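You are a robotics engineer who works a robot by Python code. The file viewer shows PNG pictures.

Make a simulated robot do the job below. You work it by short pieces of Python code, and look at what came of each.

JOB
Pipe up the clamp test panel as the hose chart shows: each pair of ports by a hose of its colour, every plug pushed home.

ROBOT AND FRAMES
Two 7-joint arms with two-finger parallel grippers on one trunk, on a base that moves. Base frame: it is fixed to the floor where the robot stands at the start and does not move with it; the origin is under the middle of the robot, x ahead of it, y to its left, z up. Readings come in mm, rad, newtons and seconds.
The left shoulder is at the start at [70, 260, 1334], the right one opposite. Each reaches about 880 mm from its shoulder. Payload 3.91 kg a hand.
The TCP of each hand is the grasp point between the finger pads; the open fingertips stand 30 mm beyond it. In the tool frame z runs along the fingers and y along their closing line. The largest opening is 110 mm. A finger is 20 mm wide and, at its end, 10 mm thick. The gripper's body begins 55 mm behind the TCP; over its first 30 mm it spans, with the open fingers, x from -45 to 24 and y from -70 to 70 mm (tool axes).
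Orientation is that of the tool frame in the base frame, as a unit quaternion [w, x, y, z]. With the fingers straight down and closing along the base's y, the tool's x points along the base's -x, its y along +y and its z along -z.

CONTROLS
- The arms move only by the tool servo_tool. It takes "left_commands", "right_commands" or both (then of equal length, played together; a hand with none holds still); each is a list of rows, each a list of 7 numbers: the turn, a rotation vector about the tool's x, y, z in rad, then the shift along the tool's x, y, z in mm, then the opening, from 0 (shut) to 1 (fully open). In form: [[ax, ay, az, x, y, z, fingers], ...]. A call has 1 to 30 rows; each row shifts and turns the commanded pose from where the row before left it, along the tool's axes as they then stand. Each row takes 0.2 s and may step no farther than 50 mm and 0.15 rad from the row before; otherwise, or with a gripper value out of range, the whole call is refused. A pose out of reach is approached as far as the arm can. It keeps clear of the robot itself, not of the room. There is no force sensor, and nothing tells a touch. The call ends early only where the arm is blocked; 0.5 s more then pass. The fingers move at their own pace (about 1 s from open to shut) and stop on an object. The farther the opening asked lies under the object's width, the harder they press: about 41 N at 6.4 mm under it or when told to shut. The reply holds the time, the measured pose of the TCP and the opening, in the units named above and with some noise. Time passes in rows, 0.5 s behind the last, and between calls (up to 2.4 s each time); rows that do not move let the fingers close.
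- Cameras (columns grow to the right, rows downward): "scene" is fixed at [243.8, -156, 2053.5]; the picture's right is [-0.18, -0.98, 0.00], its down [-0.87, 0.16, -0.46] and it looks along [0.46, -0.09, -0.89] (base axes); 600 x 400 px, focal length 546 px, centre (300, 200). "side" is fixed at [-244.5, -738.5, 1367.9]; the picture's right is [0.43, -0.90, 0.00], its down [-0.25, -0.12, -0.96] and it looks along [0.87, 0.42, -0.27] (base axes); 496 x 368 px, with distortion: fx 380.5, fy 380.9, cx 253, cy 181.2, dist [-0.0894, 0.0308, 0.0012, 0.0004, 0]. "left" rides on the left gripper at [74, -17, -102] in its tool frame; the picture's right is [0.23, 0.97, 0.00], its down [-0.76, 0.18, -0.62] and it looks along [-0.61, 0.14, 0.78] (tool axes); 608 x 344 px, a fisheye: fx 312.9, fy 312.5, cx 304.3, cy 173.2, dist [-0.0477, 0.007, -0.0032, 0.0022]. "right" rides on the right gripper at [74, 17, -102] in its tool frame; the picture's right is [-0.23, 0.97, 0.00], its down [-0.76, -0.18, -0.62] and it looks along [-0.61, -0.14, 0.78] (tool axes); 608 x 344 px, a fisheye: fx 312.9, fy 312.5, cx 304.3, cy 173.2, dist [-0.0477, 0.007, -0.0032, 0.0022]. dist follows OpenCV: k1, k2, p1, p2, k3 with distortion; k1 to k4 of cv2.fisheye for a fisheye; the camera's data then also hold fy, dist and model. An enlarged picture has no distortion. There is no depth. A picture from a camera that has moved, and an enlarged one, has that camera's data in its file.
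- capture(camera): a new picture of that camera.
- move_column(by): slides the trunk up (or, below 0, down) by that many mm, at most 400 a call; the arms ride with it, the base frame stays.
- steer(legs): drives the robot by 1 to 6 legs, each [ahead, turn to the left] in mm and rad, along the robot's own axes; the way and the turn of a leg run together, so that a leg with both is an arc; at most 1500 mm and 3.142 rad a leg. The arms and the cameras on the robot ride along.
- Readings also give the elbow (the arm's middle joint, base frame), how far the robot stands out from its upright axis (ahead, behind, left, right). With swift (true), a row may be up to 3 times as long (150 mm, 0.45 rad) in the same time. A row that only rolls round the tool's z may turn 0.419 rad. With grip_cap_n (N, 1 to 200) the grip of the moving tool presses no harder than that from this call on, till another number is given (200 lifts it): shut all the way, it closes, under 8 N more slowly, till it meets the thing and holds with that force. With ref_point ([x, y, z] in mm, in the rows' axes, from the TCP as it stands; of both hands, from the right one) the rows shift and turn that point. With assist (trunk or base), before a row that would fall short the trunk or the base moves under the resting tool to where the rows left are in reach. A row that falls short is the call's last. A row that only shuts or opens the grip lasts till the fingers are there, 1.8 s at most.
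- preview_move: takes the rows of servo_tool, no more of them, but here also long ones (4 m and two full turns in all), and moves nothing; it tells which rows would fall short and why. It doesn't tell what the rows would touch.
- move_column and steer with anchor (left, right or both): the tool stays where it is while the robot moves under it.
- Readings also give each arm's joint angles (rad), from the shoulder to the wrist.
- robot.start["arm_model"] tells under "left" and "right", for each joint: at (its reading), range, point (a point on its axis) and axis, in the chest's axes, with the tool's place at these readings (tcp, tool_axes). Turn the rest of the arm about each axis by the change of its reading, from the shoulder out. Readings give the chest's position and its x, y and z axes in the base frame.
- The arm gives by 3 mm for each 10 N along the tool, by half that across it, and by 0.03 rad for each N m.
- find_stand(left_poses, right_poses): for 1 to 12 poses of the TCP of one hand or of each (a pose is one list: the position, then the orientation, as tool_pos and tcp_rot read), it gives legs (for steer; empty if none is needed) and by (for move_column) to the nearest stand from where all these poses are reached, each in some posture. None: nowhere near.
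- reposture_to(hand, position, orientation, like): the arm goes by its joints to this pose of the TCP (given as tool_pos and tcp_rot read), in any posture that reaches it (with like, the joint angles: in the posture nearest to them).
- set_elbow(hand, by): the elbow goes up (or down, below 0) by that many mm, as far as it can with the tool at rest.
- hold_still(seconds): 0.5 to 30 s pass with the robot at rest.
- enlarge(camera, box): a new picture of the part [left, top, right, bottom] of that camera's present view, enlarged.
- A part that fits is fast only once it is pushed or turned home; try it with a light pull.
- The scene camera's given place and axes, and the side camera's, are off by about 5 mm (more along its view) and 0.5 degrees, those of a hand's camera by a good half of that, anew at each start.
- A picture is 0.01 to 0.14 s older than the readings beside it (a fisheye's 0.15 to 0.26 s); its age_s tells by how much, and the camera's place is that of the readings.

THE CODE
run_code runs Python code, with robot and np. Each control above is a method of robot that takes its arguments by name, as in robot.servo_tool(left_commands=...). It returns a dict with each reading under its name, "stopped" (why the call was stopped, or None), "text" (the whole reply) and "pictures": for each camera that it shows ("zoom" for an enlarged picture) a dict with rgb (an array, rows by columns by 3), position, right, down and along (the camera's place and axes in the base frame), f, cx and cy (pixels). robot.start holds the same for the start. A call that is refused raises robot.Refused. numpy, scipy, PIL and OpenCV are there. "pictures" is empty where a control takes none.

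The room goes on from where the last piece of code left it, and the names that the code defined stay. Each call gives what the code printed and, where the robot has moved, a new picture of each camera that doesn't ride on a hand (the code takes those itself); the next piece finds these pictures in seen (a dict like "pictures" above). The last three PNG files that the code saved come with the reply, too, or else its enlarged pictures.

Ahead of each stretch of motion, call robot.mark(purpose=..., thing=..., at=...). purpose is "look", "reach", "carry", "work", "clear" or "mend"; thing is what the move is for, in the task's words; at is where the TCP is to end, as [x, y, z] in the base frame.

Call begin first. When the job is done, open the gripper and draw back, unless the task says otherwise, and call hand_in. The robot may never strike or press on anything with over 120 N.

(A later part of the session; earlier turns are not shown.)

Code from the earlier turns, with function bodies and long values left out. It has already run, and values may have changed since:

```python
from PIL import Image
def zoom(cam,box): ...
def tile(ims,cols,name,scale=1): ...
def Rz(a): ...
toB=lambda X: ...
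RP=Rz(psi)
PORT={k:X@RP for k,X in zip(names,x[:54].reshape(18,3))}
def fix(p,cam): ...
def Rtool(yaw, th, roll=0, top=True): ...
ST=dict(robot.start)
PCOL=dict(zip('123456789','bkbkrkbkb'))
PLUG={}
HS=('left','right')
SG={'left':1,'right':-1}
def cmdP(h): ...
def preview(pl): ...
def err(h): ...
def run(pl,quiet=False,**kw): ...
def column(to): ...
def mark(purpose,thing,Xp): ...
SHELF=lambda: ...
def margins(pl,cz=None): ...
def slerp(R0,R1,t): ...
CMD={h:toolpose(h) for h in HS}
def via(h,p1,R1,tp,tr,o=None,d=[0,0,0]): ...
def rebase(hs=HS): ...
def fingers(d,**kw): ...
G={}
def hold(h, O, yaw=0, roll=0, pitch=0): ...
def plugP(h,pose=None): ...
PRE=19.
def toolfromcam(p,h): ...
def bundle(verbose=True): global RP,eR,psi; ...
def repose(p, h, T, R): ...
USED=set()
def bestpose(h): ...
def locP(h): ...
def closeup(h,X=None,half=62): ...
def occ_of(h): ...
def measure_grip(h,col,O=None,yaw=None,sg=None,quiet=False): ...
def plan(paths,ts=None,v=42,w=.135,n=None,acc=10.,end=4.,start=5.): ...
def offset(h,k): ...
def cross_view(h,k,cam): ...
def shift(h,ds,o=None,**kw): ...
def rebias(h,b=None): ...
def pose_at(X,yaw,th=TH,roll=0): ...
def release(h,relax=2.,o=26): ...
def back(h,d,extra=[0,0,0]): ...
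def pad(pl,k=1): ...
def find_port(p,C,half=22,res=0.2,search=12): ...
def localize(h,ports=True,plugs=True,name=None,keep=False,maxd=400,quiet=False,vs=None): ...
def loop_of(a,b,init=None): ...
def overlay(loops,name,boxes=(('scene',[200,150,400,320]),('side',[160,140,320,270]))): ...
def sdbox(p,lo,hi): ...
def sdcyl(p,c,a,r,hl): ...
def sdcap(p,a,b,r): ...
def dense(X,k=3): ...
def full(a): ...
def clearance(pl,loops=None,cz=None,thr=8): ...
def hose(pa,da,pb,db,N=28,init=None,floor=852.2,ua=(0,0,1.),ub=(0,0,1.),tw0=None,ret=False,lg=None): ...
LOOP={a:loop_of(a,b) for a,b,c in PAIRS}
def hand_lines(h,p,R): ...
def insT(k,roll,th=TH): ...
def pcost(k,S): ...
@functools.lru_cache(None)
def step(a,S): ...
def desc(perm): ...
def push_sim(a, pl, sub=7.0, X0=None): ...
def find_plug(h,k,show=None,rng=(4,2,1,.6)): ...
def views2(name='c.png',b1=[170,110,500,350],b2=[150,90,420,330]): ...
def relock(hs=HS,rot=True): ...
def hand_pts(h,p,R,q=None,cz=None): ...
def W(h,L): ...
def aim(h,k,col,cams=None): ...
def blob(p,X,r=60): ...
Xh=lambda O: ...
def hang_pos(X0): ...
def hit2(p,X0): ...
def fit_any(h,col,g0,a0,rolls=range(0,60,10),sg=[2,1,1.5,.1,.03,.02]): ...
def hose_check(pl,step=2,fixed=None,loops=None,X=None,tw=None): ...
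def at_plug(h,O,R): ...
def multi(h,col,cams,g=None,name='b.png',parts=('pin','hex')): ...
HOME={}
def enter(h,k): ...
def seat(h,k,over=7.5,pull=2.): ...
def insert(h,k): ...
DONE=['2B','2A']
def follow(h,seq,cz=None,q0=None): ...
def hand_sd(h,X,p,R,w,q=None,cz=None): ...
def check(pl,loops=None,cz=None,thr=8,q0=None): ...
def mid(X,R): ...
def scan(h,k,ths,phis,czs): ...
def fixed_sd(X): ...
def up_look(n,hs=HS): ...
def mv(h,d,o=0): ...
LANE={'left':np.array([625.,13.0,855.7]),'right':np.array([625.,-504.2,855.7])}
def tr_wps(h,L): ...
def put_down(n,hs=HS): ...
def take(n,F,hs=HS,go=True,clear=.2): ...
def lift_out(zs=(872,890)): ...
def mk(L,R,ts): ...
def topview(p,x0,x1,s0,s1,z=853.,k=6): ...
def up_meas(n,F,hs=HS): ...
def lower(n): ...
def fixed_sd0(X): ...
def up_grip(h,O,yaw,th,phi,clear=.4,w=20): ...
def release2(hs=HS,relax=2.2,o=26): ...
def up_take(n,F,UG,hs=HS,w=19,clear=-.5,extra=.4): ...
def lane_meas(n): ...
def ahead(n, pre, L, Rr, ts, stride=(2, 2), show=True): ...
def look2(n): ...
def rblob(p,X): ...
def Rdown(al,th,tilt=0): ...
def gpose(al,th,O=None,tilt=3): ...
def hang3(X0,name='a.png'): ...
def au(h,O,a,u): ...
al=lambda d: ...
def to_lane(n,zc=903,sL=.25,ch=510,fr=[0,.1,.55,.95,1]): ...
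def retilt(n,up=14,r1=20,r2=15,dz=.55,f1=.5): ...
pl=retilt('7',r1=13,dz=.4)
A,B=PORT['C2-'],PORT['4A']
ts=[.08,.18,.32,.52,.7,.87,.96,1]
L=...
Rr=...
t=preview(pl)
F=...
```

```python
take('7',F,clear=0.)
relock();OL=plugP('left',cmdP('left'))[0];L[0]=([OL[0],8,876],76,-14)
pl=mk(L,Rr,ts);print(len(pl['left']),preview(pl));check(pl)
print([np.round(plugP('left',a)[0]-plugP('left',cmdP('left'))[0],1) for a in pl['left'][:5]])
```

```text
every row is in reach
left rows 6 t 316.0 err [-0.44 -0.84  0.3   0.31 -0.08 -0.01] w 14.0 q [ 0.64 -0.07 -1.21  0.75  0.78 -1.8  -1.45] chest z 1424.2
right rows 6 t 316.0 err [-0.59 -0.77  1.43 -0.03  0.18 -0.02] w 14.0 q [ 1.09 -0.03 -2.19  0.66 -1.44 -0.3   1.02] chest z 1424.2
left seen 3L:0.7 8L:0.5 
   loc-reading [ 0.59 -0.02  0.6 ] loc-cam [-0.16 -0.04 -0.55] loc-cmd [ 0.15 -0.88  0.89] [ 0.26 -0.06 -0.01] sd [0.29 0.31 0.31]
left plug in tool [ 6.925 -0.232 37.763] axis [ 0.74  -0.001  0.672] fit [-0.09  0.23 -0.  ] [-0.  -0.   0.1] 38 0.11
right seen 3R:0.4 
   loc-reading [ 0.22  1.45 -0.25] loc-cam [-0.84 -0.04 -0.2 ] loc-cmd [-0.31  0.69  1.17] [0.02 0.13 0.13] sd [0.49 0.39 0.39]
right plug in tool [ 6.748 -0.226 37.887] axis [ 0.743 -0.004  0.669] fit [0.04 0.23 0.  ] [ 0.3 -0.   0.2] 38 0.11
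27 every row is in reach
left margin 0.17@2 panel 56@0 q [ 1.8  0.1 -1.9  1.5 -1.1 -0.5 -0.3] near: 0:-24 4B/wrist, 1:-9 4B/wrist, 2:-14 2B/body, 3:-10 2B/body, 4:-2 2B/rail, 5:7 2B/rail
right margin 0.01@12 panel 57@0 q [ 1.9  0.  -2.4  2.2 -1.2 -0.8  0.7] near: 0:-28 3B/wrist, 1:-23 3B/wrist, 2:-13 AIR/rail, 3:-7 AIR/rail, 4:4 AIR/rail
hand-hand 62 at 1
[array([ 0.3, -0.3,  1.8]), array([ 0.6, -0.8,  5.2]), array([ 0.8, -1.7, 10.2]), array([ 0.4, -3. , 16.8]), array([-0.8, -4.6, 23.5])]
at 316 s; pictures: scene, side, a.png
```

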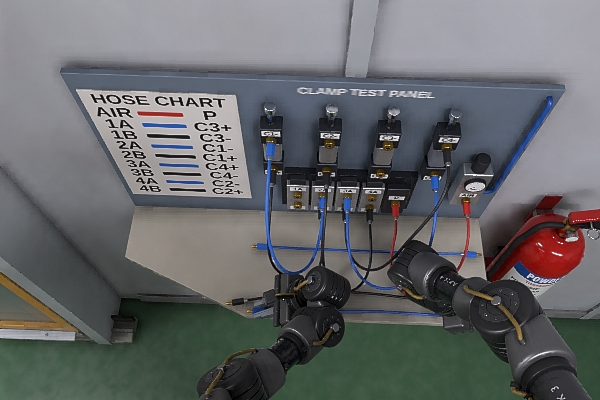

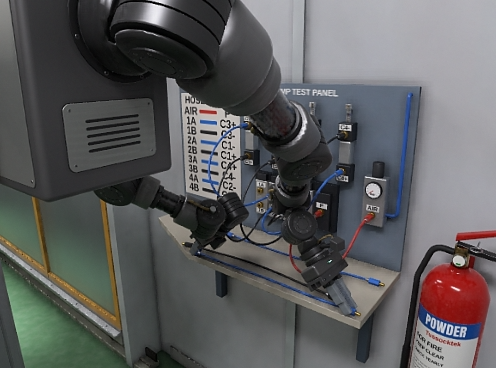

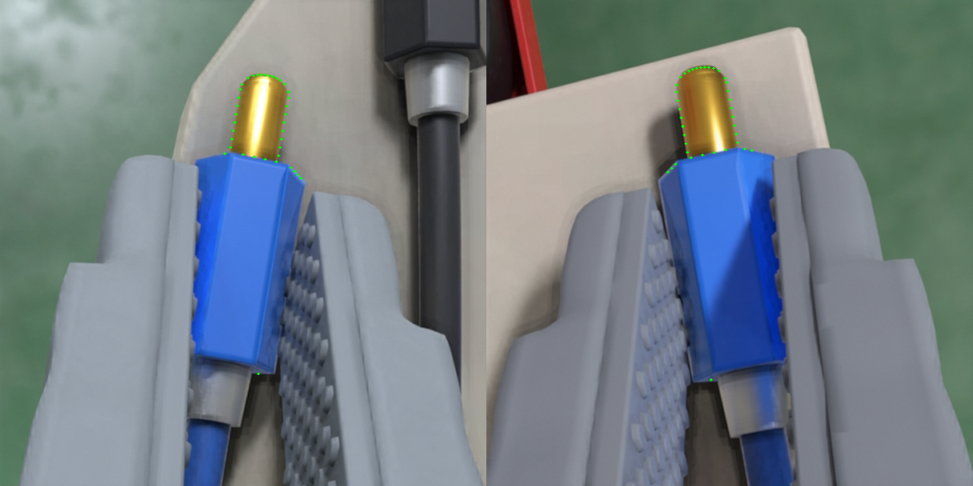

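```python
def mk2(L,Rr,ts,up=7.):
    sv=dict(CMD);pre={h:[mv(h,[0,-SG[h]*.2,2.5]),mv(h,[0,-SG[h]*1.,up])] for h in HS}
    try:
        for h in HS: CMD[h]=(toB(pre[h][-1][0]),RP@pre[h][-1][1])
        c=pad(plan({'left':W('left',L),'right':W('right',Rr)},ts=ts,start=10.),2)
    finally: CMD.update(sv)
    return {h:pre[h]+c[h] for h in HS}
L[0]=([OL[0],7,879],76,-14);Rr[0]=([623,-480,880],-77,5);L[1]=([608,0,902],44,-20);Rr[1]=([610,-425,903],-45,8)
pl=mk2(L,Rr,ts);t=preview(pl);print(len(pl['left']),t);check(pl)
if t.startswith('every') and len(pl['left'])<=30:
    mark('carry','blue hose to port C2-',pl['left'][-1][0]);run(pl)
    print([ST[h+'_gripper_width'] for h in HS])
    if min(ST[h+'_gripper_width'] for h in HS)>10: d=aim('left','C2-',PCOL['7'])
```

```text
28 every row is in reach
left margin 0.15@3 panel 57@0 q [ 1.8  0.1 -1.9  1.5 -1.1 -0.5 -0.3] near: 0:-30 4B/wrist, 1:-27 4B/wrist, 2:-17 4B/wrist, 3:-14 2B/body, 4:-15 2B/body, 5:-5 2B/body, 6:1 2B/rail
right margin 0.00@1 panel 58@0 q [ 1.9  0.  -2.4  2.2 -1.2 -0.8  0.7] near: 0:-28 3B/wrist, 1:-30 3B/wrist, 2:-26 3B/wrist, 3:-18 3A/wrist, 4:-8 AIR/rail, 5:2 AIR/rail
hand-hand 60 at 3
left rows 28 t 321.9 err [ 1.61  3.77  1.1  -0.23  0.2   0.2 ] w 14.0 q [ 1.74  0.18 -1.77  1.49 -1.12 -0.5  -0.32] chest z 1421.6
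right rows 28 t 321.9 err [ 2.35 -1.12  0.16  0.03  0.15 -0.39] w 14.0 q [ 1.87  0.06 -2.33  2.23 -1.29 -0.76  0.67] chest z 1421.6
[14.0, 14.0]
left seen C2-:0.3 C3+:0.6 1A:0.4 
   loc-reading [-0.03  0.78  0.1 ] loc-cam [0.58 0.95 0.18] loc-cmd [1.56 4.51 1.18] [-0.34  0.27  0.13] sd [0.24 0.22 0.3 ]
left plug in tool [ 6.911 -0.19  37.75 ] axis [0.74  0.002 0.672] fit [-0.02 -0.04 -0.  ] [-1.7 -0.  -0.2] 38 0.09
   left front-port [-17.49   4.47   1.12] tip [-4.59  4.45  1.06] axis deg (y,z) [-0.1 -0.3]
at 322 s; pictures: scene, side, b.png
```

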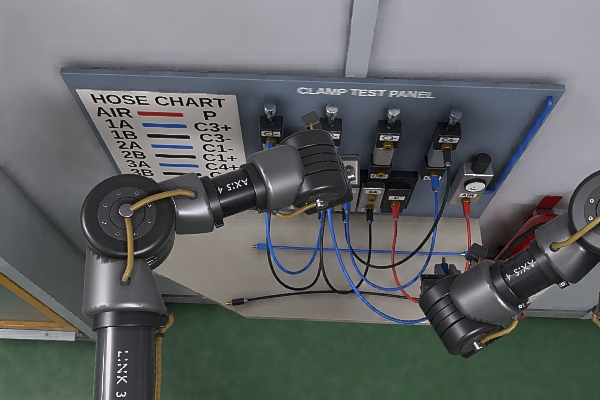

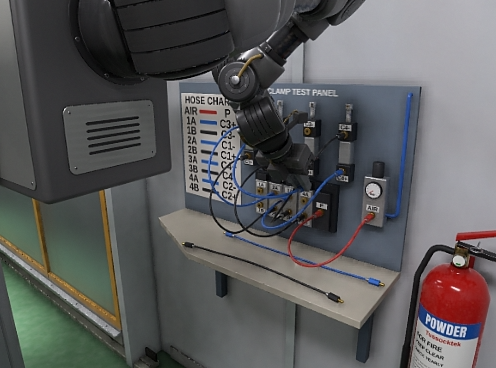

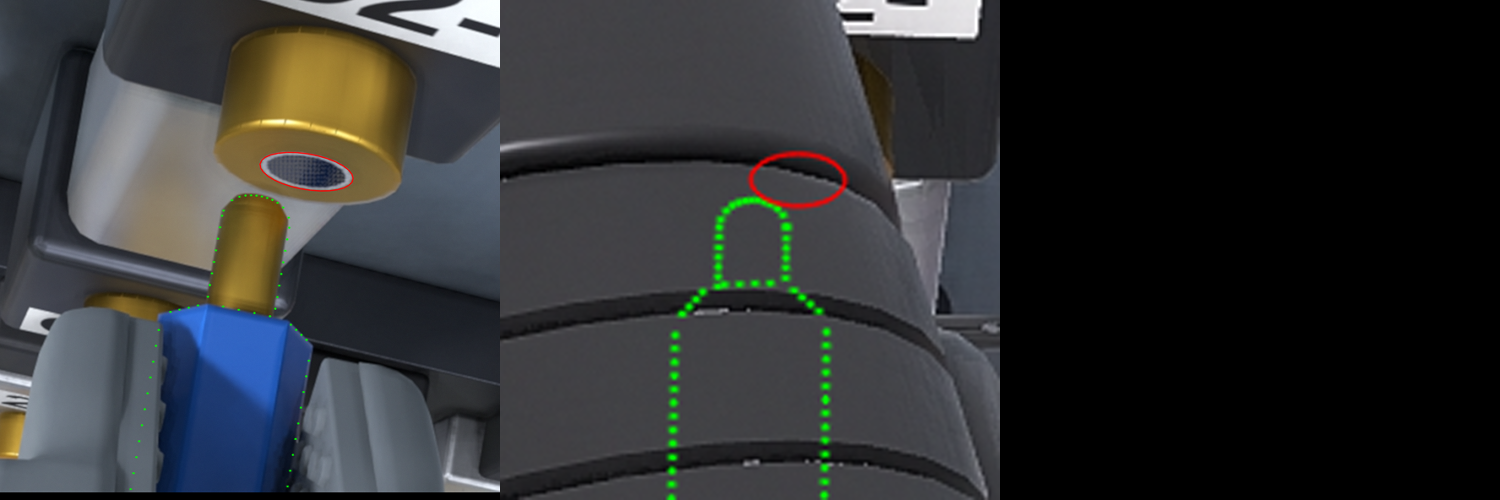

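```python
def enter(h,k):
    O,a=plugP(h,locP(h));d=O-PORT[k];p,R=locP(h);pc,Rc=cmdP(h)
    CMD[h]=(toB(pc+(p+R@G[h][0])-(pc+Rc@G[h][0])),CMD[h][1])
    pc,Rc=cmdP(h);home=pc-d;HOME[h]=(home,Rc);mark('work','plug into port '+k,home)
    xs=([min(d[0],-16.5)] if np.hypot(*d[1:])>3 else [])+[min(d[0]+1.5,-15.5),-13.8,-10,-6.5,-6]
    run({h:[(home+[x_,0,0],Rc,0) for x_ in xs]},quiet=True)
    USED.add(k);localize(h,quiet=True);d=plugP(h,locP(h))[0]-PORT[k];print('entered: front',np.round(d,2))
    if d[0]<-11: tile([closeup(h,half=45)['rgb']],1,'b.png');print('BLOCKED?');return False
    return True
ok=insert('left','C2-');print(ok)
```

```text
entered: front [-8.49 -0.46  0.14]
pressed: front [-0.53  0.   -0.03] w 14.0
pulled: front [-0.1  -0.4   0.89]
True
at 325 s; pictures: scene, side, b.png
```

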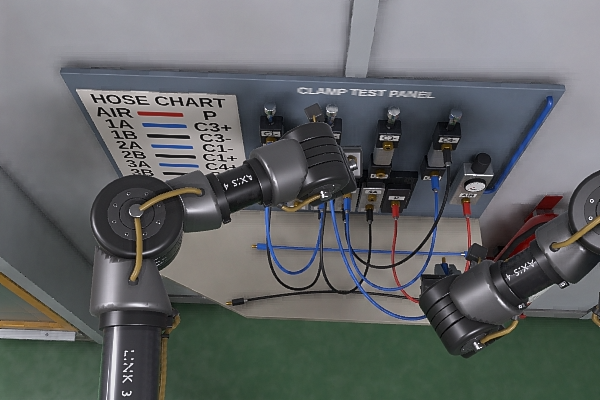

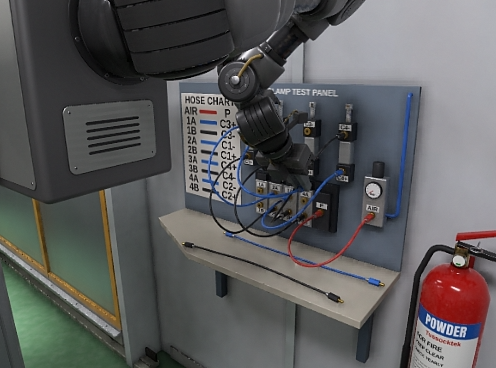

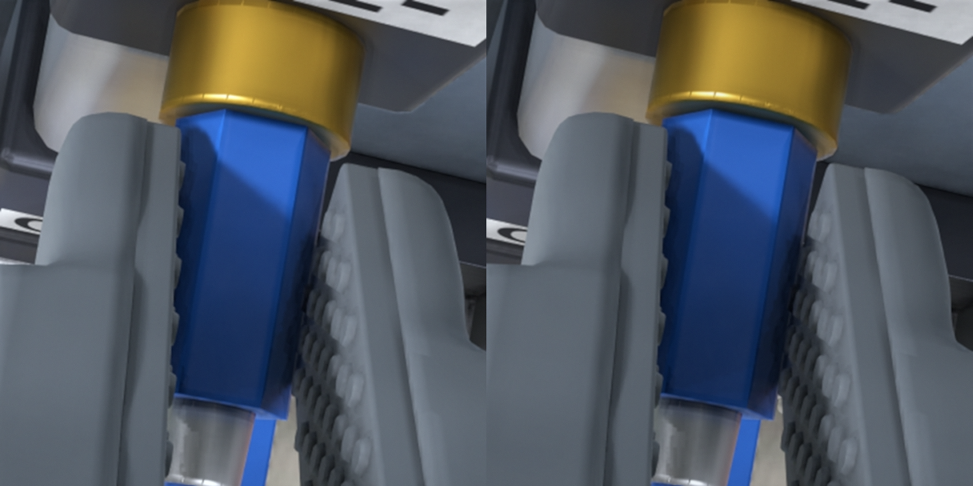

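```python
def fit_report(h,k,rolls,loops,cz=1425,q0=None,dx=0,th=42):
    for ro in rolls:
        R=Rtool(0,th,ro);p=PORT[k]+[dx,0,0]-R@np.array([7,0,38.])
        M,Q=follow(h,[(p-[120,0,-50],Rtool(0,42,ro/2),0),(p-[40,0,0],R,0),(p,R,0),(p,R,0)],cz,q0 or [1.4,.1,-1.9,1.2,-.9,-.7,-.4]);txt=[]
        for a in loops:
            X=full(a);s=np.r_[0,np.cumsum(np.linalg.norm(np.diff(X,axis=0),axis=1))];s=np.minimum(s,s[-1]-s)-35;D=hand_sd(h,X,p,R,14,Q[-1]);d=np.min(list(D.values()),0)-np.where(s<0,7.5,3);i=d.argmin()
            if d[i]<8: j=np.argmax(-d/np.maximum(s,3));txt.append('%s %d@%d(%s) slope %.2f@%d'%(a,d[i],s[i],min(D,key=lambda k_:D[k_][i]),-d[j]/max(s[j],3),s[j]))
        print(k,ro,'m %.2f'%M[-1],'fix %d'%fixed_sd(np.delete(hand_pts(h,p,R,Q[-1]),range(38,50),0)).min(),' | '.join(txt))
D7=DONE+['4A']
fit_report('left','1B',(15,5,0,-5,-10,-20,-60,-75,-90),D7)
fit_report('left','1A',(10,0,-5,-10,-75,-90),D7+['1B'])
fit_report('right','C3+',(-60,-45,0,20,30,40,50,60),D7+['1B'])
fit_report('right','C3-',(0,15),D7)
print(np.round(LOOP['1B'][::3]));print(np.round(LOOP['1A'][::3]))
```

```text
1B 15 m 0.44 fix 14 2A -7@45(rail) slope 0.16@45 | 4B -23@98(neck) slope 0.25@93 | 4A -13@156(wrist) slope 0.09@156
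1B 5 m 0.55 fix 24 2A -11@135(wrist) slope 0.08@135 | 4B 0@98(neck) slope 0.01@98 | 4A -7@145(wrist) slope 0.05@145
1B 0 m 0.59 fix 12 2A -17@129(wrist) slope 0.14@129 | 4A 2@145(wrist) slope -0.02@145
1B -5 m 0.63 fix 5 2B -3@-1(cam) slope 1.13@-1 | 2A -19@182(wrist) slope 0.11@119
1B -10 m 0.67 fix 2 2B -14@9(cam) slope 4.35@-1 | 2A -25@187(wrist) slope 0.14@187
1B -20 m 0.71 fix 7 2B -24@93(neck) slope 0.27@87 | 2A -15@150(wrist) slope 0.11@140
1B -60 m 0.79 fix 56 
1B -75 m 0.63 fix 66 
1B -90 m -0.01 fix 49 
1A 10 m 0.52 fix 21 2B 7@30(rail) slope -0.14@82 | 4B -11@51(body) slope 0.22@51 | 4A -22@129(wrist) slope 0.18@129
1A 0 m 0.63 fix 26 2B -6@40(body) slope 0.16@40 | 2A -8@135(wrist) slope 0.06@135 | 4B -7@77(body) slope 0.09@77 | 4A -2@119(wrist) slope 0.02@119
1A -5 m 0.67 fix 24 2B -14@51(body) slope 0.27@51 | 2A -18@140(wrist) slope 0.13@140 | 4B 0@82(body) slope 0.01@82
1A -10 m 0.72 fix 24 2B -11@51(body) slope 0.23@51 | 2A -27@140(wrist) slope 0.20@140 | 4B 6@82(body) slope -0.08@82
1A -75 m 0.84 fix 29 2B 6@87(body) slope -0.07@87
1A -90 m 0.63 fix 50 
C3+ -60 m 0.09 fix 5 4B -1@30(rail) slope 0.07@30 | 4A -32@93(neck) slope 1.38@-1
C3+ -45 m 0.04 fix 10 4A -13@82(neck) slope 0.16@77 | 1B -5@56(rail) slope 0.10@56
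C3+ 0 m 0.46 fix 40 1B -11@67(body) slope 0.19@51
C3+ 20 m 0.74 fix 36 1B -7@35(rail) slope 0.21@35
C3+ 30 m 0.82 fix 16 3B 2@109(body) slope -0.03@109 | 1B -12@35(rail) slope 0.36@35
C3+ 40 m 0.89 fix -5 3B -10@-1(cam) slope 3.63@-1 | 1B -4@56(rail) slope 0.08@56
C3+ 50 m 0.93 fix 10 3B -24@88(neck) slope 0.32@72 | 1B 6@51(rail) slope -0.12@56
C3+ 60 m 0.96 fix 19 3B -25@98(neck) slope 0.31@77 | 3A -2@30(rail) slope 0.09@30
C3- 0 m 0.39 fix 62 
C3- 15 m 0.52 fix 62 
[[ 797.  -80.  959.]
 [ 750.  -87.  962.]
 [ 709. -107.  976.]
 [ 680. -135. 1001.]
 [ 666. -165. 1036.]
 [ 667. -191. 1077.]
 [ 680. -212. 1118.]
 [ 704. -228. 1157.]
 [ 737. -239. 1189.]
 [ 781. -245. 1209.]]
[[ 797.  -80. 1007.]
 [ 749.  -81. 1001.]
 [ 704.  -92.  990.]
 [ 664. -117.  985.]
 [ 639. -157.  992.]
 [ 638. -198. 1014.]
 [ 659. -228. 1044.]
 [ 693. -243. 1074.]
 [ 735. -247. 1097.]
 [ 781. -246. 1110.]]
at 325 s; pictures: none, as the robot has not moved
```

```python
release('left',2.2)
UG={'left':(0,4),'right':(-20,3)}
gL=up_grip('left',*PLUG['8L'],*UG['left'],w=21)
Lw=[(*back('left',38),26),(*pose_at([725,-105,1290],3,42,-10),24),(*pose_at([655,-10,1255],18,36,-18),22),(*pose_at([620,55,1130],50,20,-18),21),(*pose_at([625,58,1000],85,5,-10),21),(gL[0]+[-3,2,75],gL[1],21),(gL[0]+[0,0,45],gL[1],21)]
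B=PORT['4A']
Rr=[([643,-354,1115],0,-4),([632,-338,1108],0,-4),([618,-285,1090],0,-7),([665,-228,1068],0,-8),([755,-233,1028],0,-5),(B-[34,-1,-1],0,-3),(B-[PRE,0,0],0,-3)]
pl=pad(plan({'left':Lw,'right':W('right',Rr)},ts=[.08,.22,.4,.6,.8,.94,1]),2);print(len(pl['left']),preview(pl));check(pl,thr=12)
Xs=hose_check(pl,fixed={'left':(PORT['C2-'],np.array([1.,0,0]),np.array([0,0,1.]))})
print([int(min(d.min() for d in hand_sd('left',dense(Xs[min(i//2,len(Xs)-1)]),*pl['left'][i]).values())) for i in range(len(pl['left']))])
```

```text
left opened 25.9
24 every row is in reach
left margin 0.25@8 panel 67@0 q [ 1.3  0.4 -1.9  1.3 -1.  -0.2  1.1] near: 
right margin 0.12@9 panel 56@21 q [ 1.3  0.1 -1.8  1.2 -0.9 -0.8 -0.6] near: 17:12 3B/body, 18:12 3B/body
hand-hand 110 at 11
1: ch302 z1110 tw-0.4 hand37 3B:78 | 3: ch301 z1107 tw-0.4 hand37 3B:79 | 5: ch295 z1099 tw-0.5 hand35 3B:82 | 7: ch285 z1088 tw-0.7 hand33 3B:86 | 9: ch259 z1077 tw-0.9 hand31 2A:73 | 11: ch237 z1067 tw-1.1 hand30 2A:63 | 13: ch225 z1051 tw-1.4 hand30 3B:45 | 15: ch219 z1033 tw-1.7 hand32 3B:32 | 17: ch223 z1017 tw-2.0 hand32 3B:21 | 19: ch229 z1006 tw-2.1 hand32 3B:14 | 21: ch229 z1005 tw-2.1 hand33 3B:15 | 23: ch229 z1005 tw-2.1 hand33 3B:15
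[16, 20, 37, 64, 87, 99, 111, 126, 121, 126, 122, 116, 110, 104, 116, 115, 133, 126, 133, 129, 131, 131, 131, 131]
at 327 s; pictures: scene, side
```

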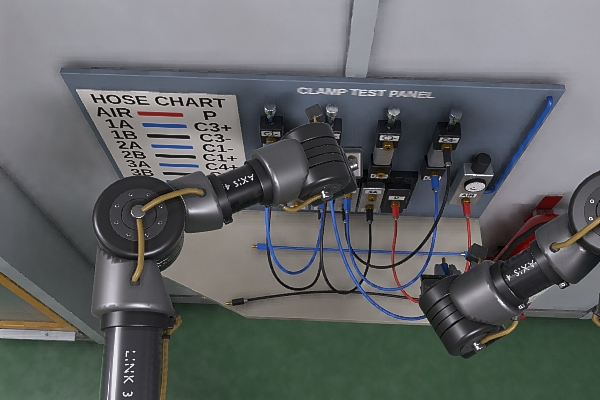

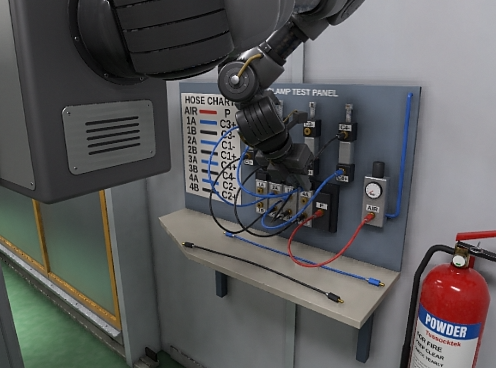

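```python
mark('carry','blue hose to port 4A',pl['right'][-1][0]);run(pl)
if ST['right_gripper_width']>10: d=aim('right','4A',PCOL['7'])
```

```text
left rows 24 t 331.6 err [-1.05 -3.75 -1.86 -0.28  0.13  0.29] w 21.7 q [ 1.33  0.4  -2.04  1.36 -0.94 -0.16  1.14] chest z 1423.4
right rows 24 t 331.6 err [ 0.62 -2.86 -1.82  0.02  0.15 -0.37] w 14.0 q [ 1.48 -0.02 -2.17  1.21 -0.84 -0.6  -0.28] chest z 1423.4
right seen 1A:0.0 4A:0.2 3R:0.2 
   loc-reading [1.21 0.72 0.02] loc-cam [0.5  0.14 0.09] loc-cmd [ 1.83 -2.12 -1.81] [ 0.02  0.15 -0.31] sd [0.22 0.19 0.18]
right plug in tool [ 6.803 -0.435 37.934] axis [ 0.744 -0.013  0.668] fit [0.07 0.21 0.  ] [ 1.1 -0.   0.5] 31 0.11
   right front-port [-17.11  -1.99  -1.86] tip [-4.21 -1.95 -1.89] axis deg (y,z) [ 0.2 -0.2]
at 332 s; pictures: scene, side, b.png
```

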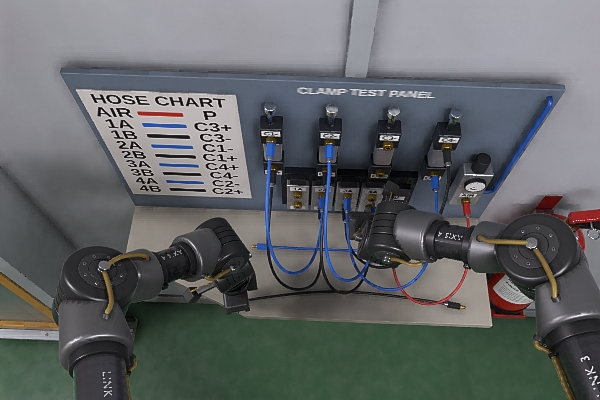

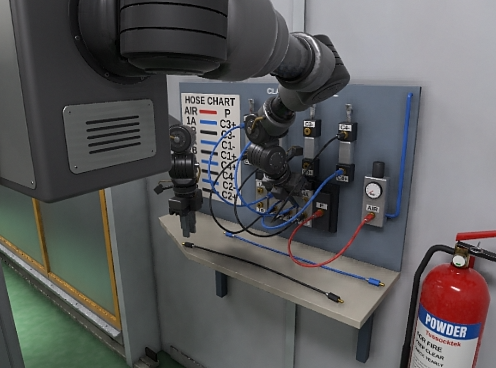

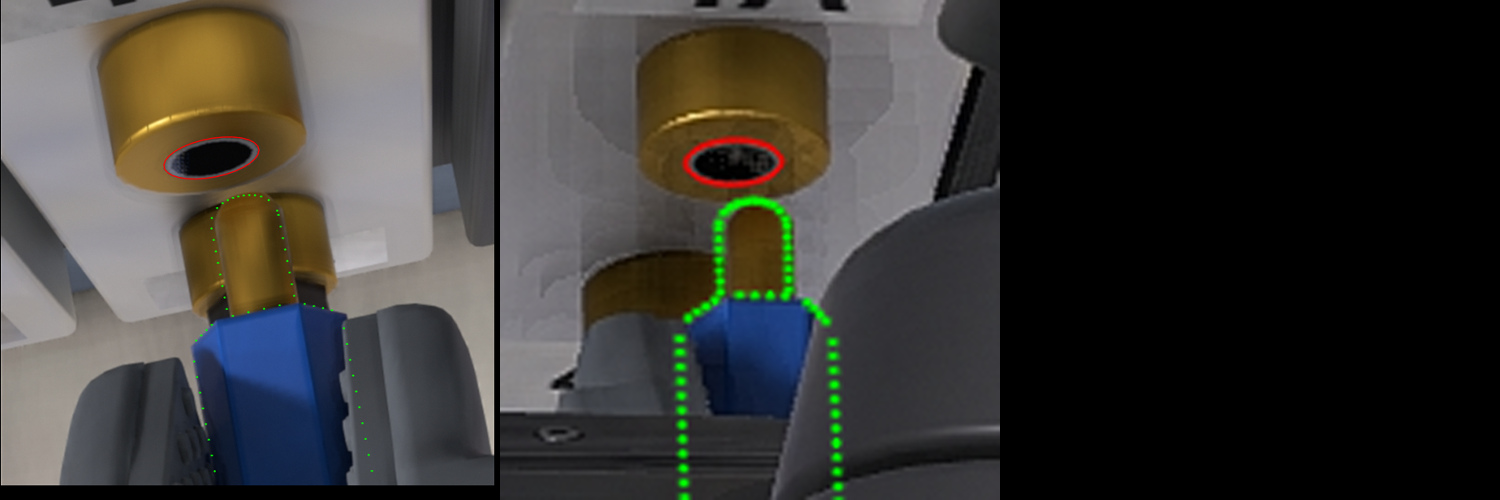

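```python
G['right']=(G['right'][0]*[1,0,1]+[0,-.2,0],G['right'][1])
ok=insert('right','4A');print(ok)
if ok: DONE.append('4A')
a=fix(zoom('scene',[425,280,485,325]),'scene');localize('left');f8=find_plug('left','8L',rng=(4,2,1,.6));PLUG['8L']=f8[0]
tile([topview(a,620,690,-490,-400,z=855.7,k=7),f8[1]],2,'c.png')
PLUG['8R']=[np.array([647.,-453.5,855.7]),np.radians(-100)]
scan('right','8R',(-35,-28,-20,-10),(0,5,22),(1425,))
```

```text
entered: front [-9.83  0.03 -0.03]
pressed: front [ 0.65  0.33 -0.5 ] w 14.0
pulled: front [ 0.42  0.35 -0.53]
True
left seen 3L:1.9 8L:0.9 
   loc-reading [-0.5  -0.69  1.03] loc-cam [-0.19  0.27 -0.09] loc-cmd [ 0.37 -4.52 -2.83] [-0.25  0.24  0.28] sd [0.29 0.3  0.4 ]
8L moved [ 0.14  0.05 -0.  ] yaw 102.2 77 0.11
r 8R  -35  0.43/ 64/  9 |  0.50/ 63/  8 |  0.80/ 60/ 24
r 8R  -28  0.41/ 70/  0 |  0.47/ 70/  0 |  0.78/ 66/ 14
r 8R  -20  0.43/ 76/ -8 |  0.43/ 76/ -5 |  0.74/ 72/  2
r 8R  -10  0.41/ 82/-10 |  0.45/ 81/ -9 |  0.68/ 77/  0
at 335 s; pictures: scene, side, b.png, c.png
```

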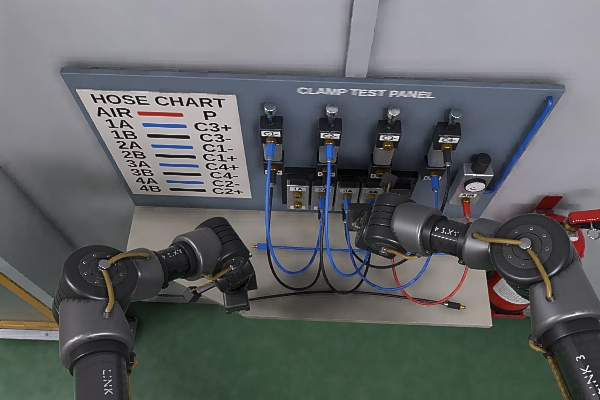

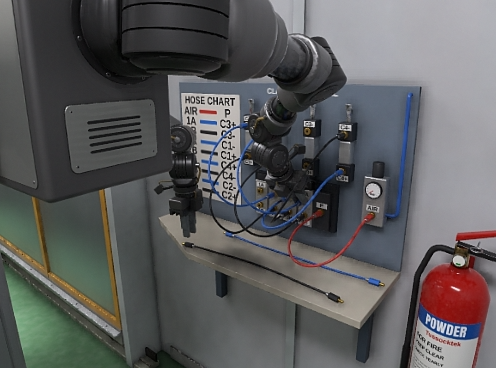

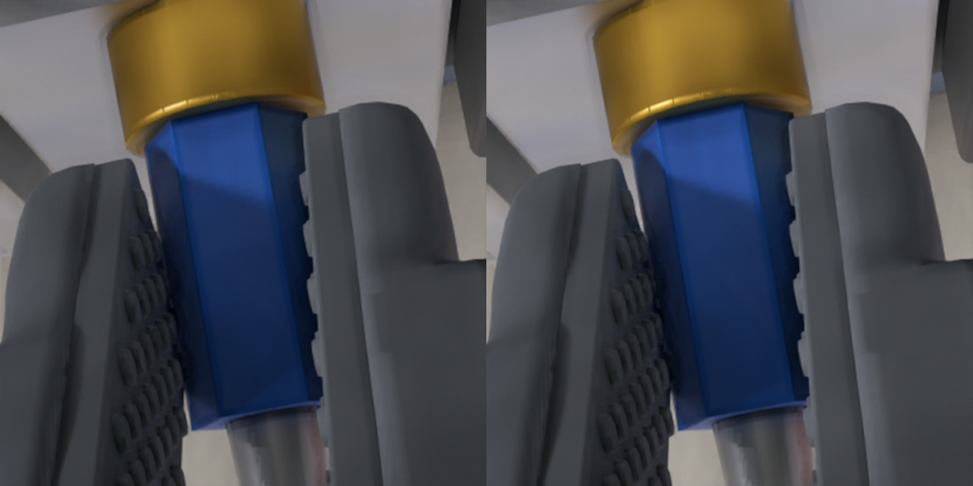

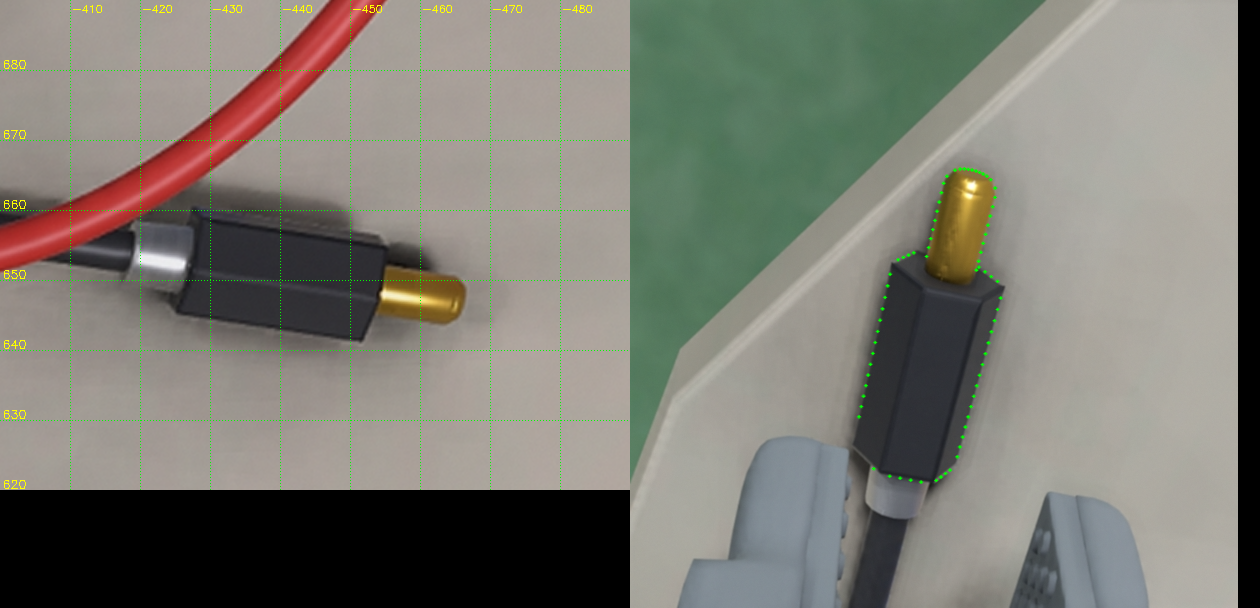

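```python
PLUG['8R']=[np.array([648.8,-453.3,855.7]),np.radians(-98)]
release('right',2.2);relock(('left',))
UG={'left':(0,0),'right':(-16,0)}
g={h:up_grip(h,*PLUG['8'+h[0].upper()],*UG[h],w=21) for h in HS}
Rw=[(*back('right',38),26),(*pose_at([700,-232,1085],0,42,-5),24),(*pose_at([615,-280,1085],-8,38,0),22),(*pose_at([590,-410,1020],-45,18,10),21),(*pose_at([618,-470,935],-85,-10,8),21),(g['right'][0]+[-3,-6,36],g['right'][1],21),(g['right'][0]+[0,-1,15],g['right'][1],21)]
pl=pad(plan({'right':Rw,'left':[(g['left'][0]+[0,0,15],g['left'][1],21)]},ts={'right':[.08,.22,.38,.6,.82,.94,1],'left':[1]}),2);t=preview(pl);print(len(pl['left']),t);check(pl)
```

```text
right opened 25.9
25 every row is in reach
left margin 0.41@24 panel 100@22 q [ 1.2  0.4 -1.8  1.1 -1.1 -0.2  0.9] near: 
right margin 0.09@4 panel 40@0 q [ 1.1  0.6 -1.7  1.3 -0.8 -0.   0.8] near: 21:3 AIR/body, 22:-3 AIR/body, 23:-3 AIR/body, 24:-3 AIR/body
hand-hand 150 at 4
at 336 s; pictures: scene, side
```

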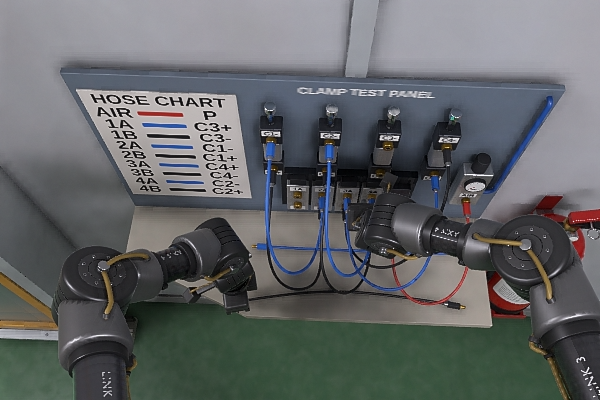

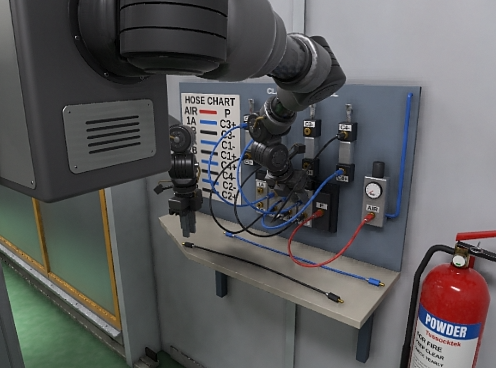

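```python
mark('reach','black hose',pl['right'][-1][0]);run(pl);F=look2('8')
overlay([LOOP[k] for k in DONE],'c.png',boxes=(('scene',[240,130,480,310]),('side',[180,110,380,275])))
```

```text
right rows 25 t 341.1 err [-3.18  1.81  1.81  0.1   0.29  0.03] w 20.9 q [ 1.21  0.57 -2.    1.29 -0.68  0.05  0.91] chest z 1433.2
left rows 25 t 341.1 err [-0.98  1.4  -0.2   0.1  -0.06 -0.  ] w 21.7 q [ 1.26  0.35 -2.06  1.16 -0.91 -0.05  1.04] chest z 1433.2
left seen 3L:1.1 8L:0.4 
   loc-reading [-0.01  0.22  0.93] loc-cam [ 0.78  1.16 -0.99] loc-cmd [-0.98  1.56  0.73] [-0.04 -0.08 -0.01] sd [0.26 0.28 0.35]
right seen 3R:0.8 8R:0.2 
   loc-reading [ 0.69 -1.11 -0.46] loc-cam [-0.89 -1.27 -0.22] loc-cmd [-2.51  0.65  1.33] [-0.05  0.33  0.08] sd [0.25 0.27 0.27]
8L moved [ 0.03  0.03 -0.  ] yaw 102.3 77 0.09
8R moved [ 0.   -0.11 -0.  ] yaw -98.4 77 0.06
at 341 s; pictures: scene, side, a.png, c.png
```

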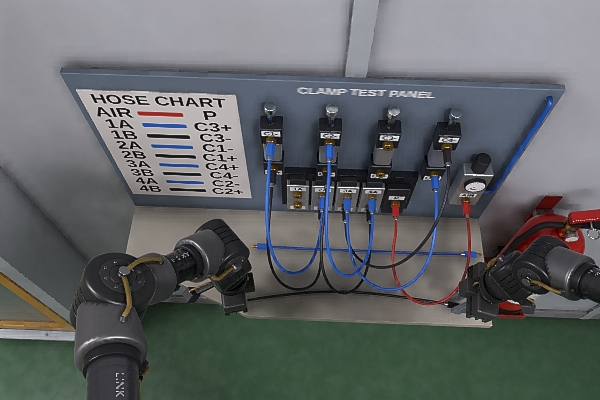

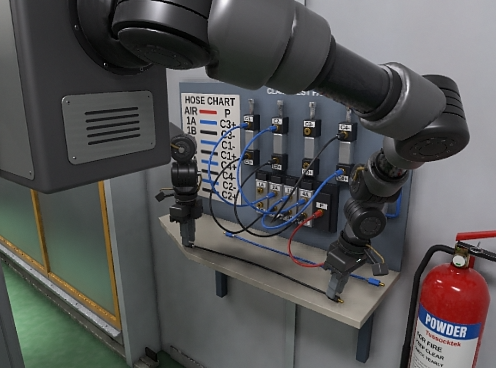

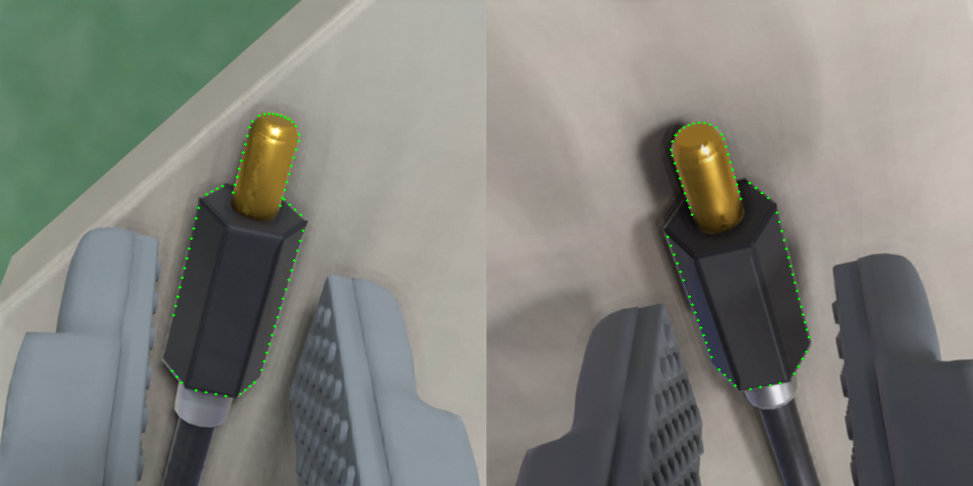

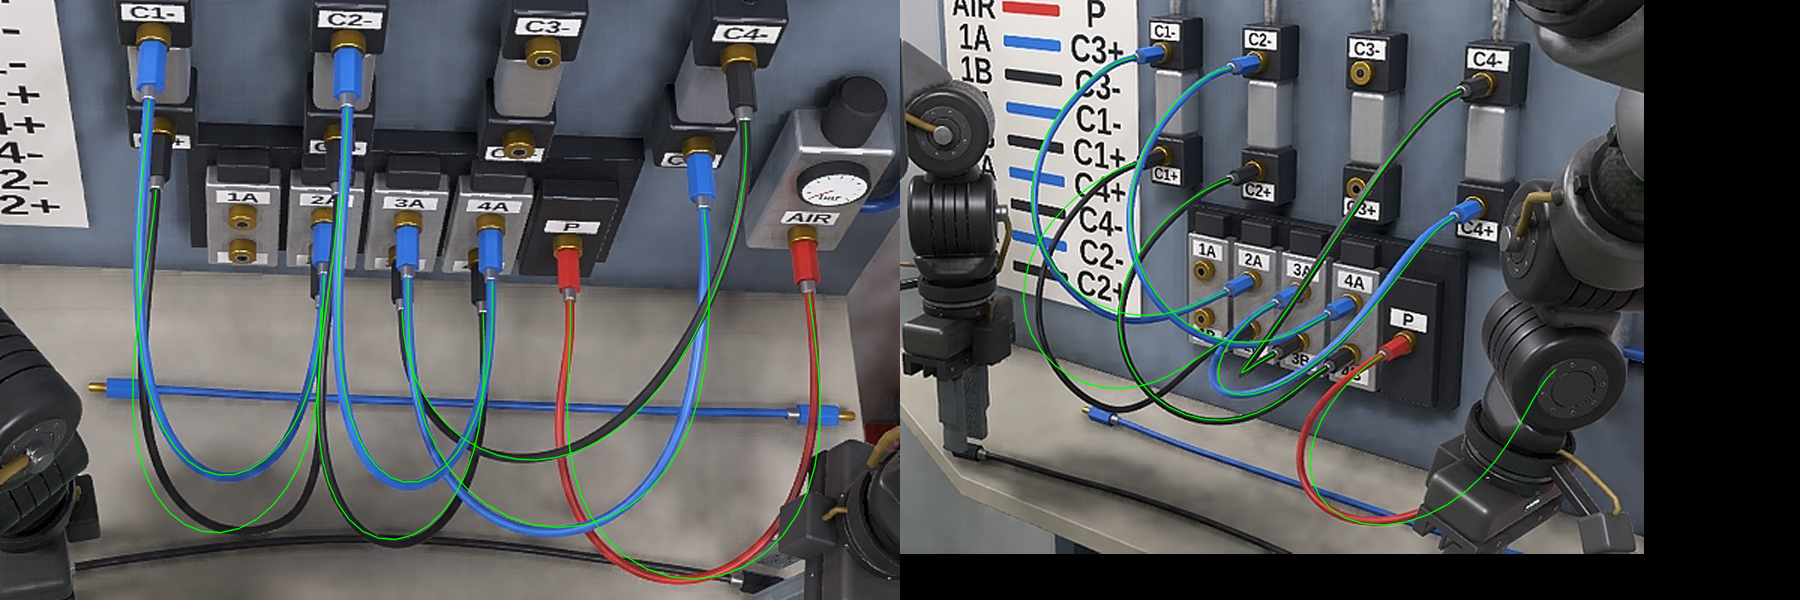

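```python
up_take('8',F,UG,w=21,clear=.3,extra=.2)
LANE['left']=np.array([622.5,13.,855.7]);LANE['right']=np.array([623.,-504.2,855.7])
relock();pa={}
for h in HS:
    O,a=plugP(h,cmdP(h));R0=cmdP(h)[1];dy=np.pi/2*SG[h]-np.arctan2(a[1],a[0]);E=LANE[h]+[0,-.8*SG[h],10]
    pa[h]=[(np.array(X)-Rz(dy*f)@R0@G[h][0],Rz(dy*f)@R0,0) for X,f in((O+[0,0,8],0),((O+E)/2*[1,1,0]+[0,0,876],.55),(E,1))]
pl=pad(plan(pa,ts=[.16,.58,1],v=20,acc=6,start=3),2);t=preview(pl);print(len(pl['left']),t);check(pl)
print([round(float(np.linalg.norm(plugP('left',a)[0]-plugP('right',b)[0])),1) for a,b in zip(pl['left'],pl['right'])])
if t.startswith('every') and min(ST[h+'_gripper_width'] for h in HS)>12:
    mark('carry','black hose',pl['right'][-1][0]);run(pl)
    if min(ST[h+'_gripper_width'] for h in HS)>11: lane_meas('8')
```

```text
every row is in reach
left rows 6 t 343.4 err [-0.26  1.29  1.2   0.03 -0.16 -0.06] w 14.1 q [ 1.23  0.33 -2.07  1.1  -0.89 -0.04  1.02] chest z 1432.2
right rows 6 t 343.4 err [ 0.15 -0.24  1.62  0.06 -0.46 -0.66] w 14.2 q [ 1.18  0.55 -1.99  1.23 -0.65  0.05  0.9 ] chest z 1432.2
left roll 15 plug in tool [13.411 -0.288 25.489] axis [1.    0.005 0.005] rms 0.06 sd [0.236 0.216 0.482 0.056 0.012 0.008]
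   lifted by [-0.5  0.1 -0.1]
right roll 0 plug in tool [12.793 -0.227 25.181] axis [ 0.961 -0.006 -0.277] rms 0.04 sd [0.424 0.097 0.495 0.056 0.01  0.007]
   lifted by [0.3 0.1 0. ]
8 every row is in reach
left margin 0.45@7 panel 92@0 q [ 1.2  0.3 -1.9  1.2 -1.  -0.2  0.8] near: 3:1 2B/wrist, 4:-4 2B/wrist, 5:-7 2B/wrist, 6:-7 2B/wrist, 7:-7 2B/wrist
right margin 0.62@0 panel 86@0 q [ 1.1  0.7 -1.8  1.3 -0.8  0.   0.6] near: 0:-7 AIR/body, 1:-1 AIR/body
hand-hand 409 at 0
[512.8, 513.1, 513.9, 514.7, 515.3, 515.6, 515.6, 515.6]
left rows 8 t 346.1 err [-0.25 -0.4  -1.99  0.14  0.46  0.15] w 14.1 q [ 1.26  0.28 -2.07  1.23 -0.93 -0.09  0.96] chest z 1424.7
right rows 8 t 346.1 err [-1.31  0.37 -2.28 -0.27  0.38  0.11] w 14.2 q [ 1.22  0.68 -2.03  1.34 -0.67  0.09  0.72] chest z 1424.7
left seen 3L:0.2 
   loc-reading [-0.42  0.07  0.65] loc-cam [ 0.79  0.64 -0.61] loc-cmd [-0.7  -0.33 -1.34] [0.14 0.53 0.05] sd [0.5  0.39 0.38]
left roll -15 plug in tool [13.293 -0.268 25.743] axis [1.    0.006 0.008] rms 0.09 sd [0.229 0.087 0.526 0.063 0.013 0.007]
left [array([621.79,  11.76, 864.14]), array([-0.  ,  1.  , -0.01])]
right seen 3R:0.5 
   loc-reading [ 1.08 -0.67  0.41] loc-cam [-0.9  -1.06 -0.95] loc-cmd [-0.21 -0.31 -1.88] [-0.3   0.35  0.09] sd [0.57 0.35 0.36]
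right roll 0 plug in tool [12.607 -0.2   25.347] axis [ 0.963 -0.002 -0.271] rms 0.08 sd [0.423 0.103 0.498 0.058 0.01  0.007]
right [array([ 622.75, -503.51,  863.78]), array([-0., -1., -0.])]
at 346 s; pictures: scene, side, a.png
```

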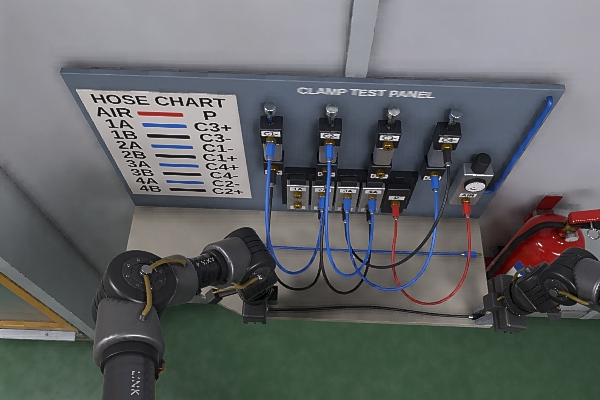

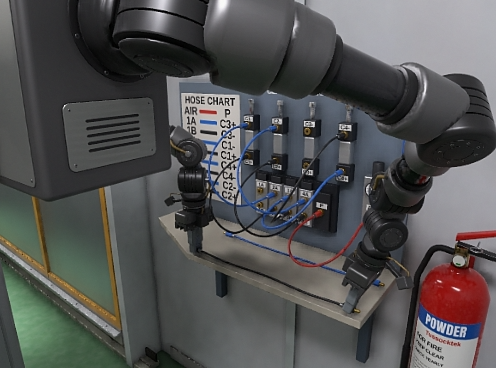

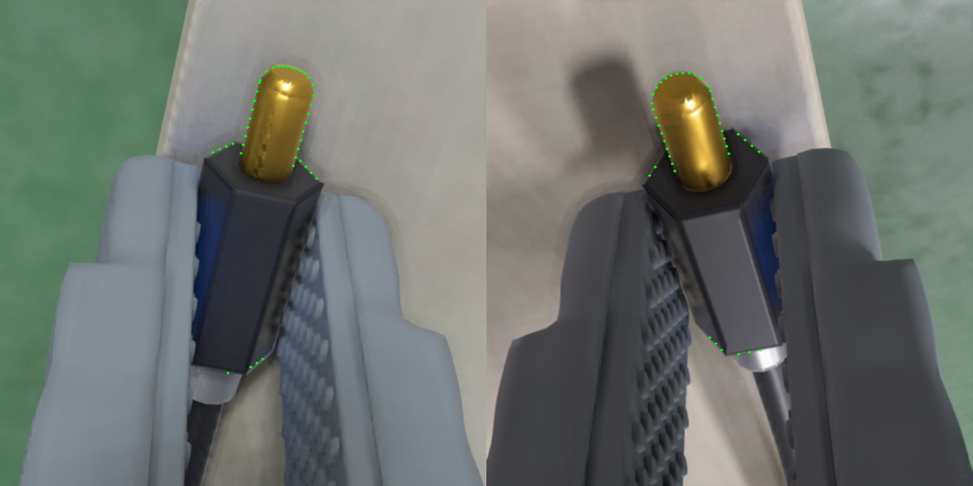

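```python
lower('8')
if all(abs(plugP(h,locP(h))[0][2]-856)<2.5 for h in HS):
    put_down('8');pl=retilt('8',r1=18);print(len(pl['left']),preview(pl));check(pl)
A,B=PORT['1B'],PORT['C3-']
L=[([622,7,879],76,-14),([608,0,902],44,-20),([594,-30,980],10,-16),([605,-84,1082],0,-4),([682,-89,1066],0,2),([748,-84,1006],0,4),(A+[-36,0,4],0,4),(A-[PRE,0,0],0,4)]
Rr=[([623,-480,880],-77,5),([610,-425,903],-45,8),([598,-395,975],-14,3),([612,-345,1110],0,0),([640,-300,1170],0,0),([658,-272,1184],0,0),([664,-263,1186],0,0),([666,-260,1186],0,0)]
ts=[.08,.18,.33,.54,.7,.86,.96,1]
c=ahead('8',pl,L,Rr,ts)
```

```text
left rows 3 t 346.9 err [-0.39  0.05 -2.65  0.29  0.64 -0.01] w 14.1 q [ 1.25  0.27 -2.08  1.19 -0.92 -0.09  0.94] chest z 1424.7
right rows 3 t 346.9 err [-0.74 -0.14 -1.81 -0.27  0.38  0.11] w 14.2 q [ 1.21  0.67 -2.03  1.31 -0.66  0.1   0.71] chest z 1424.7
left [623.4  14.  856.1]
right [ 624.6 -503.5  856.2]
16 every row is in reach
left margin -0.02@14 panel 69@13 q [ 1.  -0.4 -2.6  0.2 -1.4  0.1  0.9] near: 0:-6 2B/wrist, 1:1 2B/wrist, 3:4 2B/body, 4:-5 2B/body, 5:-8 2B/body, 6:-11 2B/body, 7:-14 2B/body, 8:-17 2B/body, 9:-18 2B/body, 10:-18 4A/wrist, 11:-26 4A/wrist, 12:-26 4B/wrist, 13:-28 4B/wrist, 14:-28 4B/wrist, 15:-28 4B/wrist
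right margin 0.02@10 panel 69@13 q [ 1.2 -0.  -2.3  0.8 -1.4 -0.2  1.1] near: 8:1 AIR/rail, 9:-5 AIR/rail, 10:-11 AIR/rail, 11:-14 3B/wrist, 12:-21 3B/wrist, 13:-24 3B/wrist, 14:-24 3B/wrist, 15:-24 3B/wrist
hand-hand 12 at 12
left margin -0.20@16 panel 55@16 q [ 1.  -0.4 -2.6  0.2 -1.4  0.2  0.9] near: 
right margin 0.02@10 panel 55@16 q [ 1.1 -0.  -2.3  0.7 -1.4 -0.2  1.1] near: 
hand-hand 12 at 12
left margin -0.02@0 panel 33@24 q [ 1.3  0.2 -1.9  1.2 -0.6 -0.8 -0.8] near: 0:-26 4B/wrist, 1:-21 4A/wrist, 2:-16 2B/body, 3:-10 2B/body, 4:-4 2B/rail, 5:6 2B/rail, 19:-8 2A/rail, 20:-16 2A/body, 21:-14 4B/body, 22:-6 2A/wrist, 23:-7 2A/wrist, 24:-8 4A/wrist, 25:-8 2A/wrist, 26:-8 4A/wrist
right margin 0.00@13 panel 58@0 q [ 2.  -0.1 -2.2  2.1 -1.2 -0.5  0.6] near: 0:-24 3B/wrist, 1:-19 3B/wrist, 2:-13 AIR/rail, 3:-2 AIR/rail
hand-hand 10 at 1
1: ch440 z833 tw-0.1 hand37 AIR:72 | 3: ch422 z821 tw-0.2 hand42 AIR:64 | 5: ch399 z832 tw-0.2 hand42 AIR:57 | 7: ch380 z848 tw-0.2 hand41 AIR:53 | 9: ch370 z872 tw-0.2 hand41 AIR:55 | 11: ch363 z908 tw-0.3 hand41 AIR:65 | 13: ch332 z967 tw-0.2 hand41 2B:71 | 15: ch280 z1028 tw-0.1 hand42 2A:74 | 17: ch243 z1050 tw0.6 hand40 2A:40 | 19: ch248 z1031 tw1.3 hand37 2A:3 | 21: ch292 z985 tw1.8 hand31 2B:27 | 23: ch321 z960 tw1.9 hand27 2B:22 | 25: ch324 z958 tw1.9 hand26 4B:24 | 26: ch324 z958 tw1.9 hand26 4B:24
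rows 21 carry 27 left hand would fall short: row 11, 12, 13, 14, 15, 16, 17, 18, 19 (row 11: the arm would meet the robot's body; short by 12.0 mm and 0.157 rad; another posture of the arm reaches the last pose; with assist the robot looks for a place from which the rows are in reach)
at 348 s; pictures: scene, side, 2042_zoom.png, 2044_zoom.png
```

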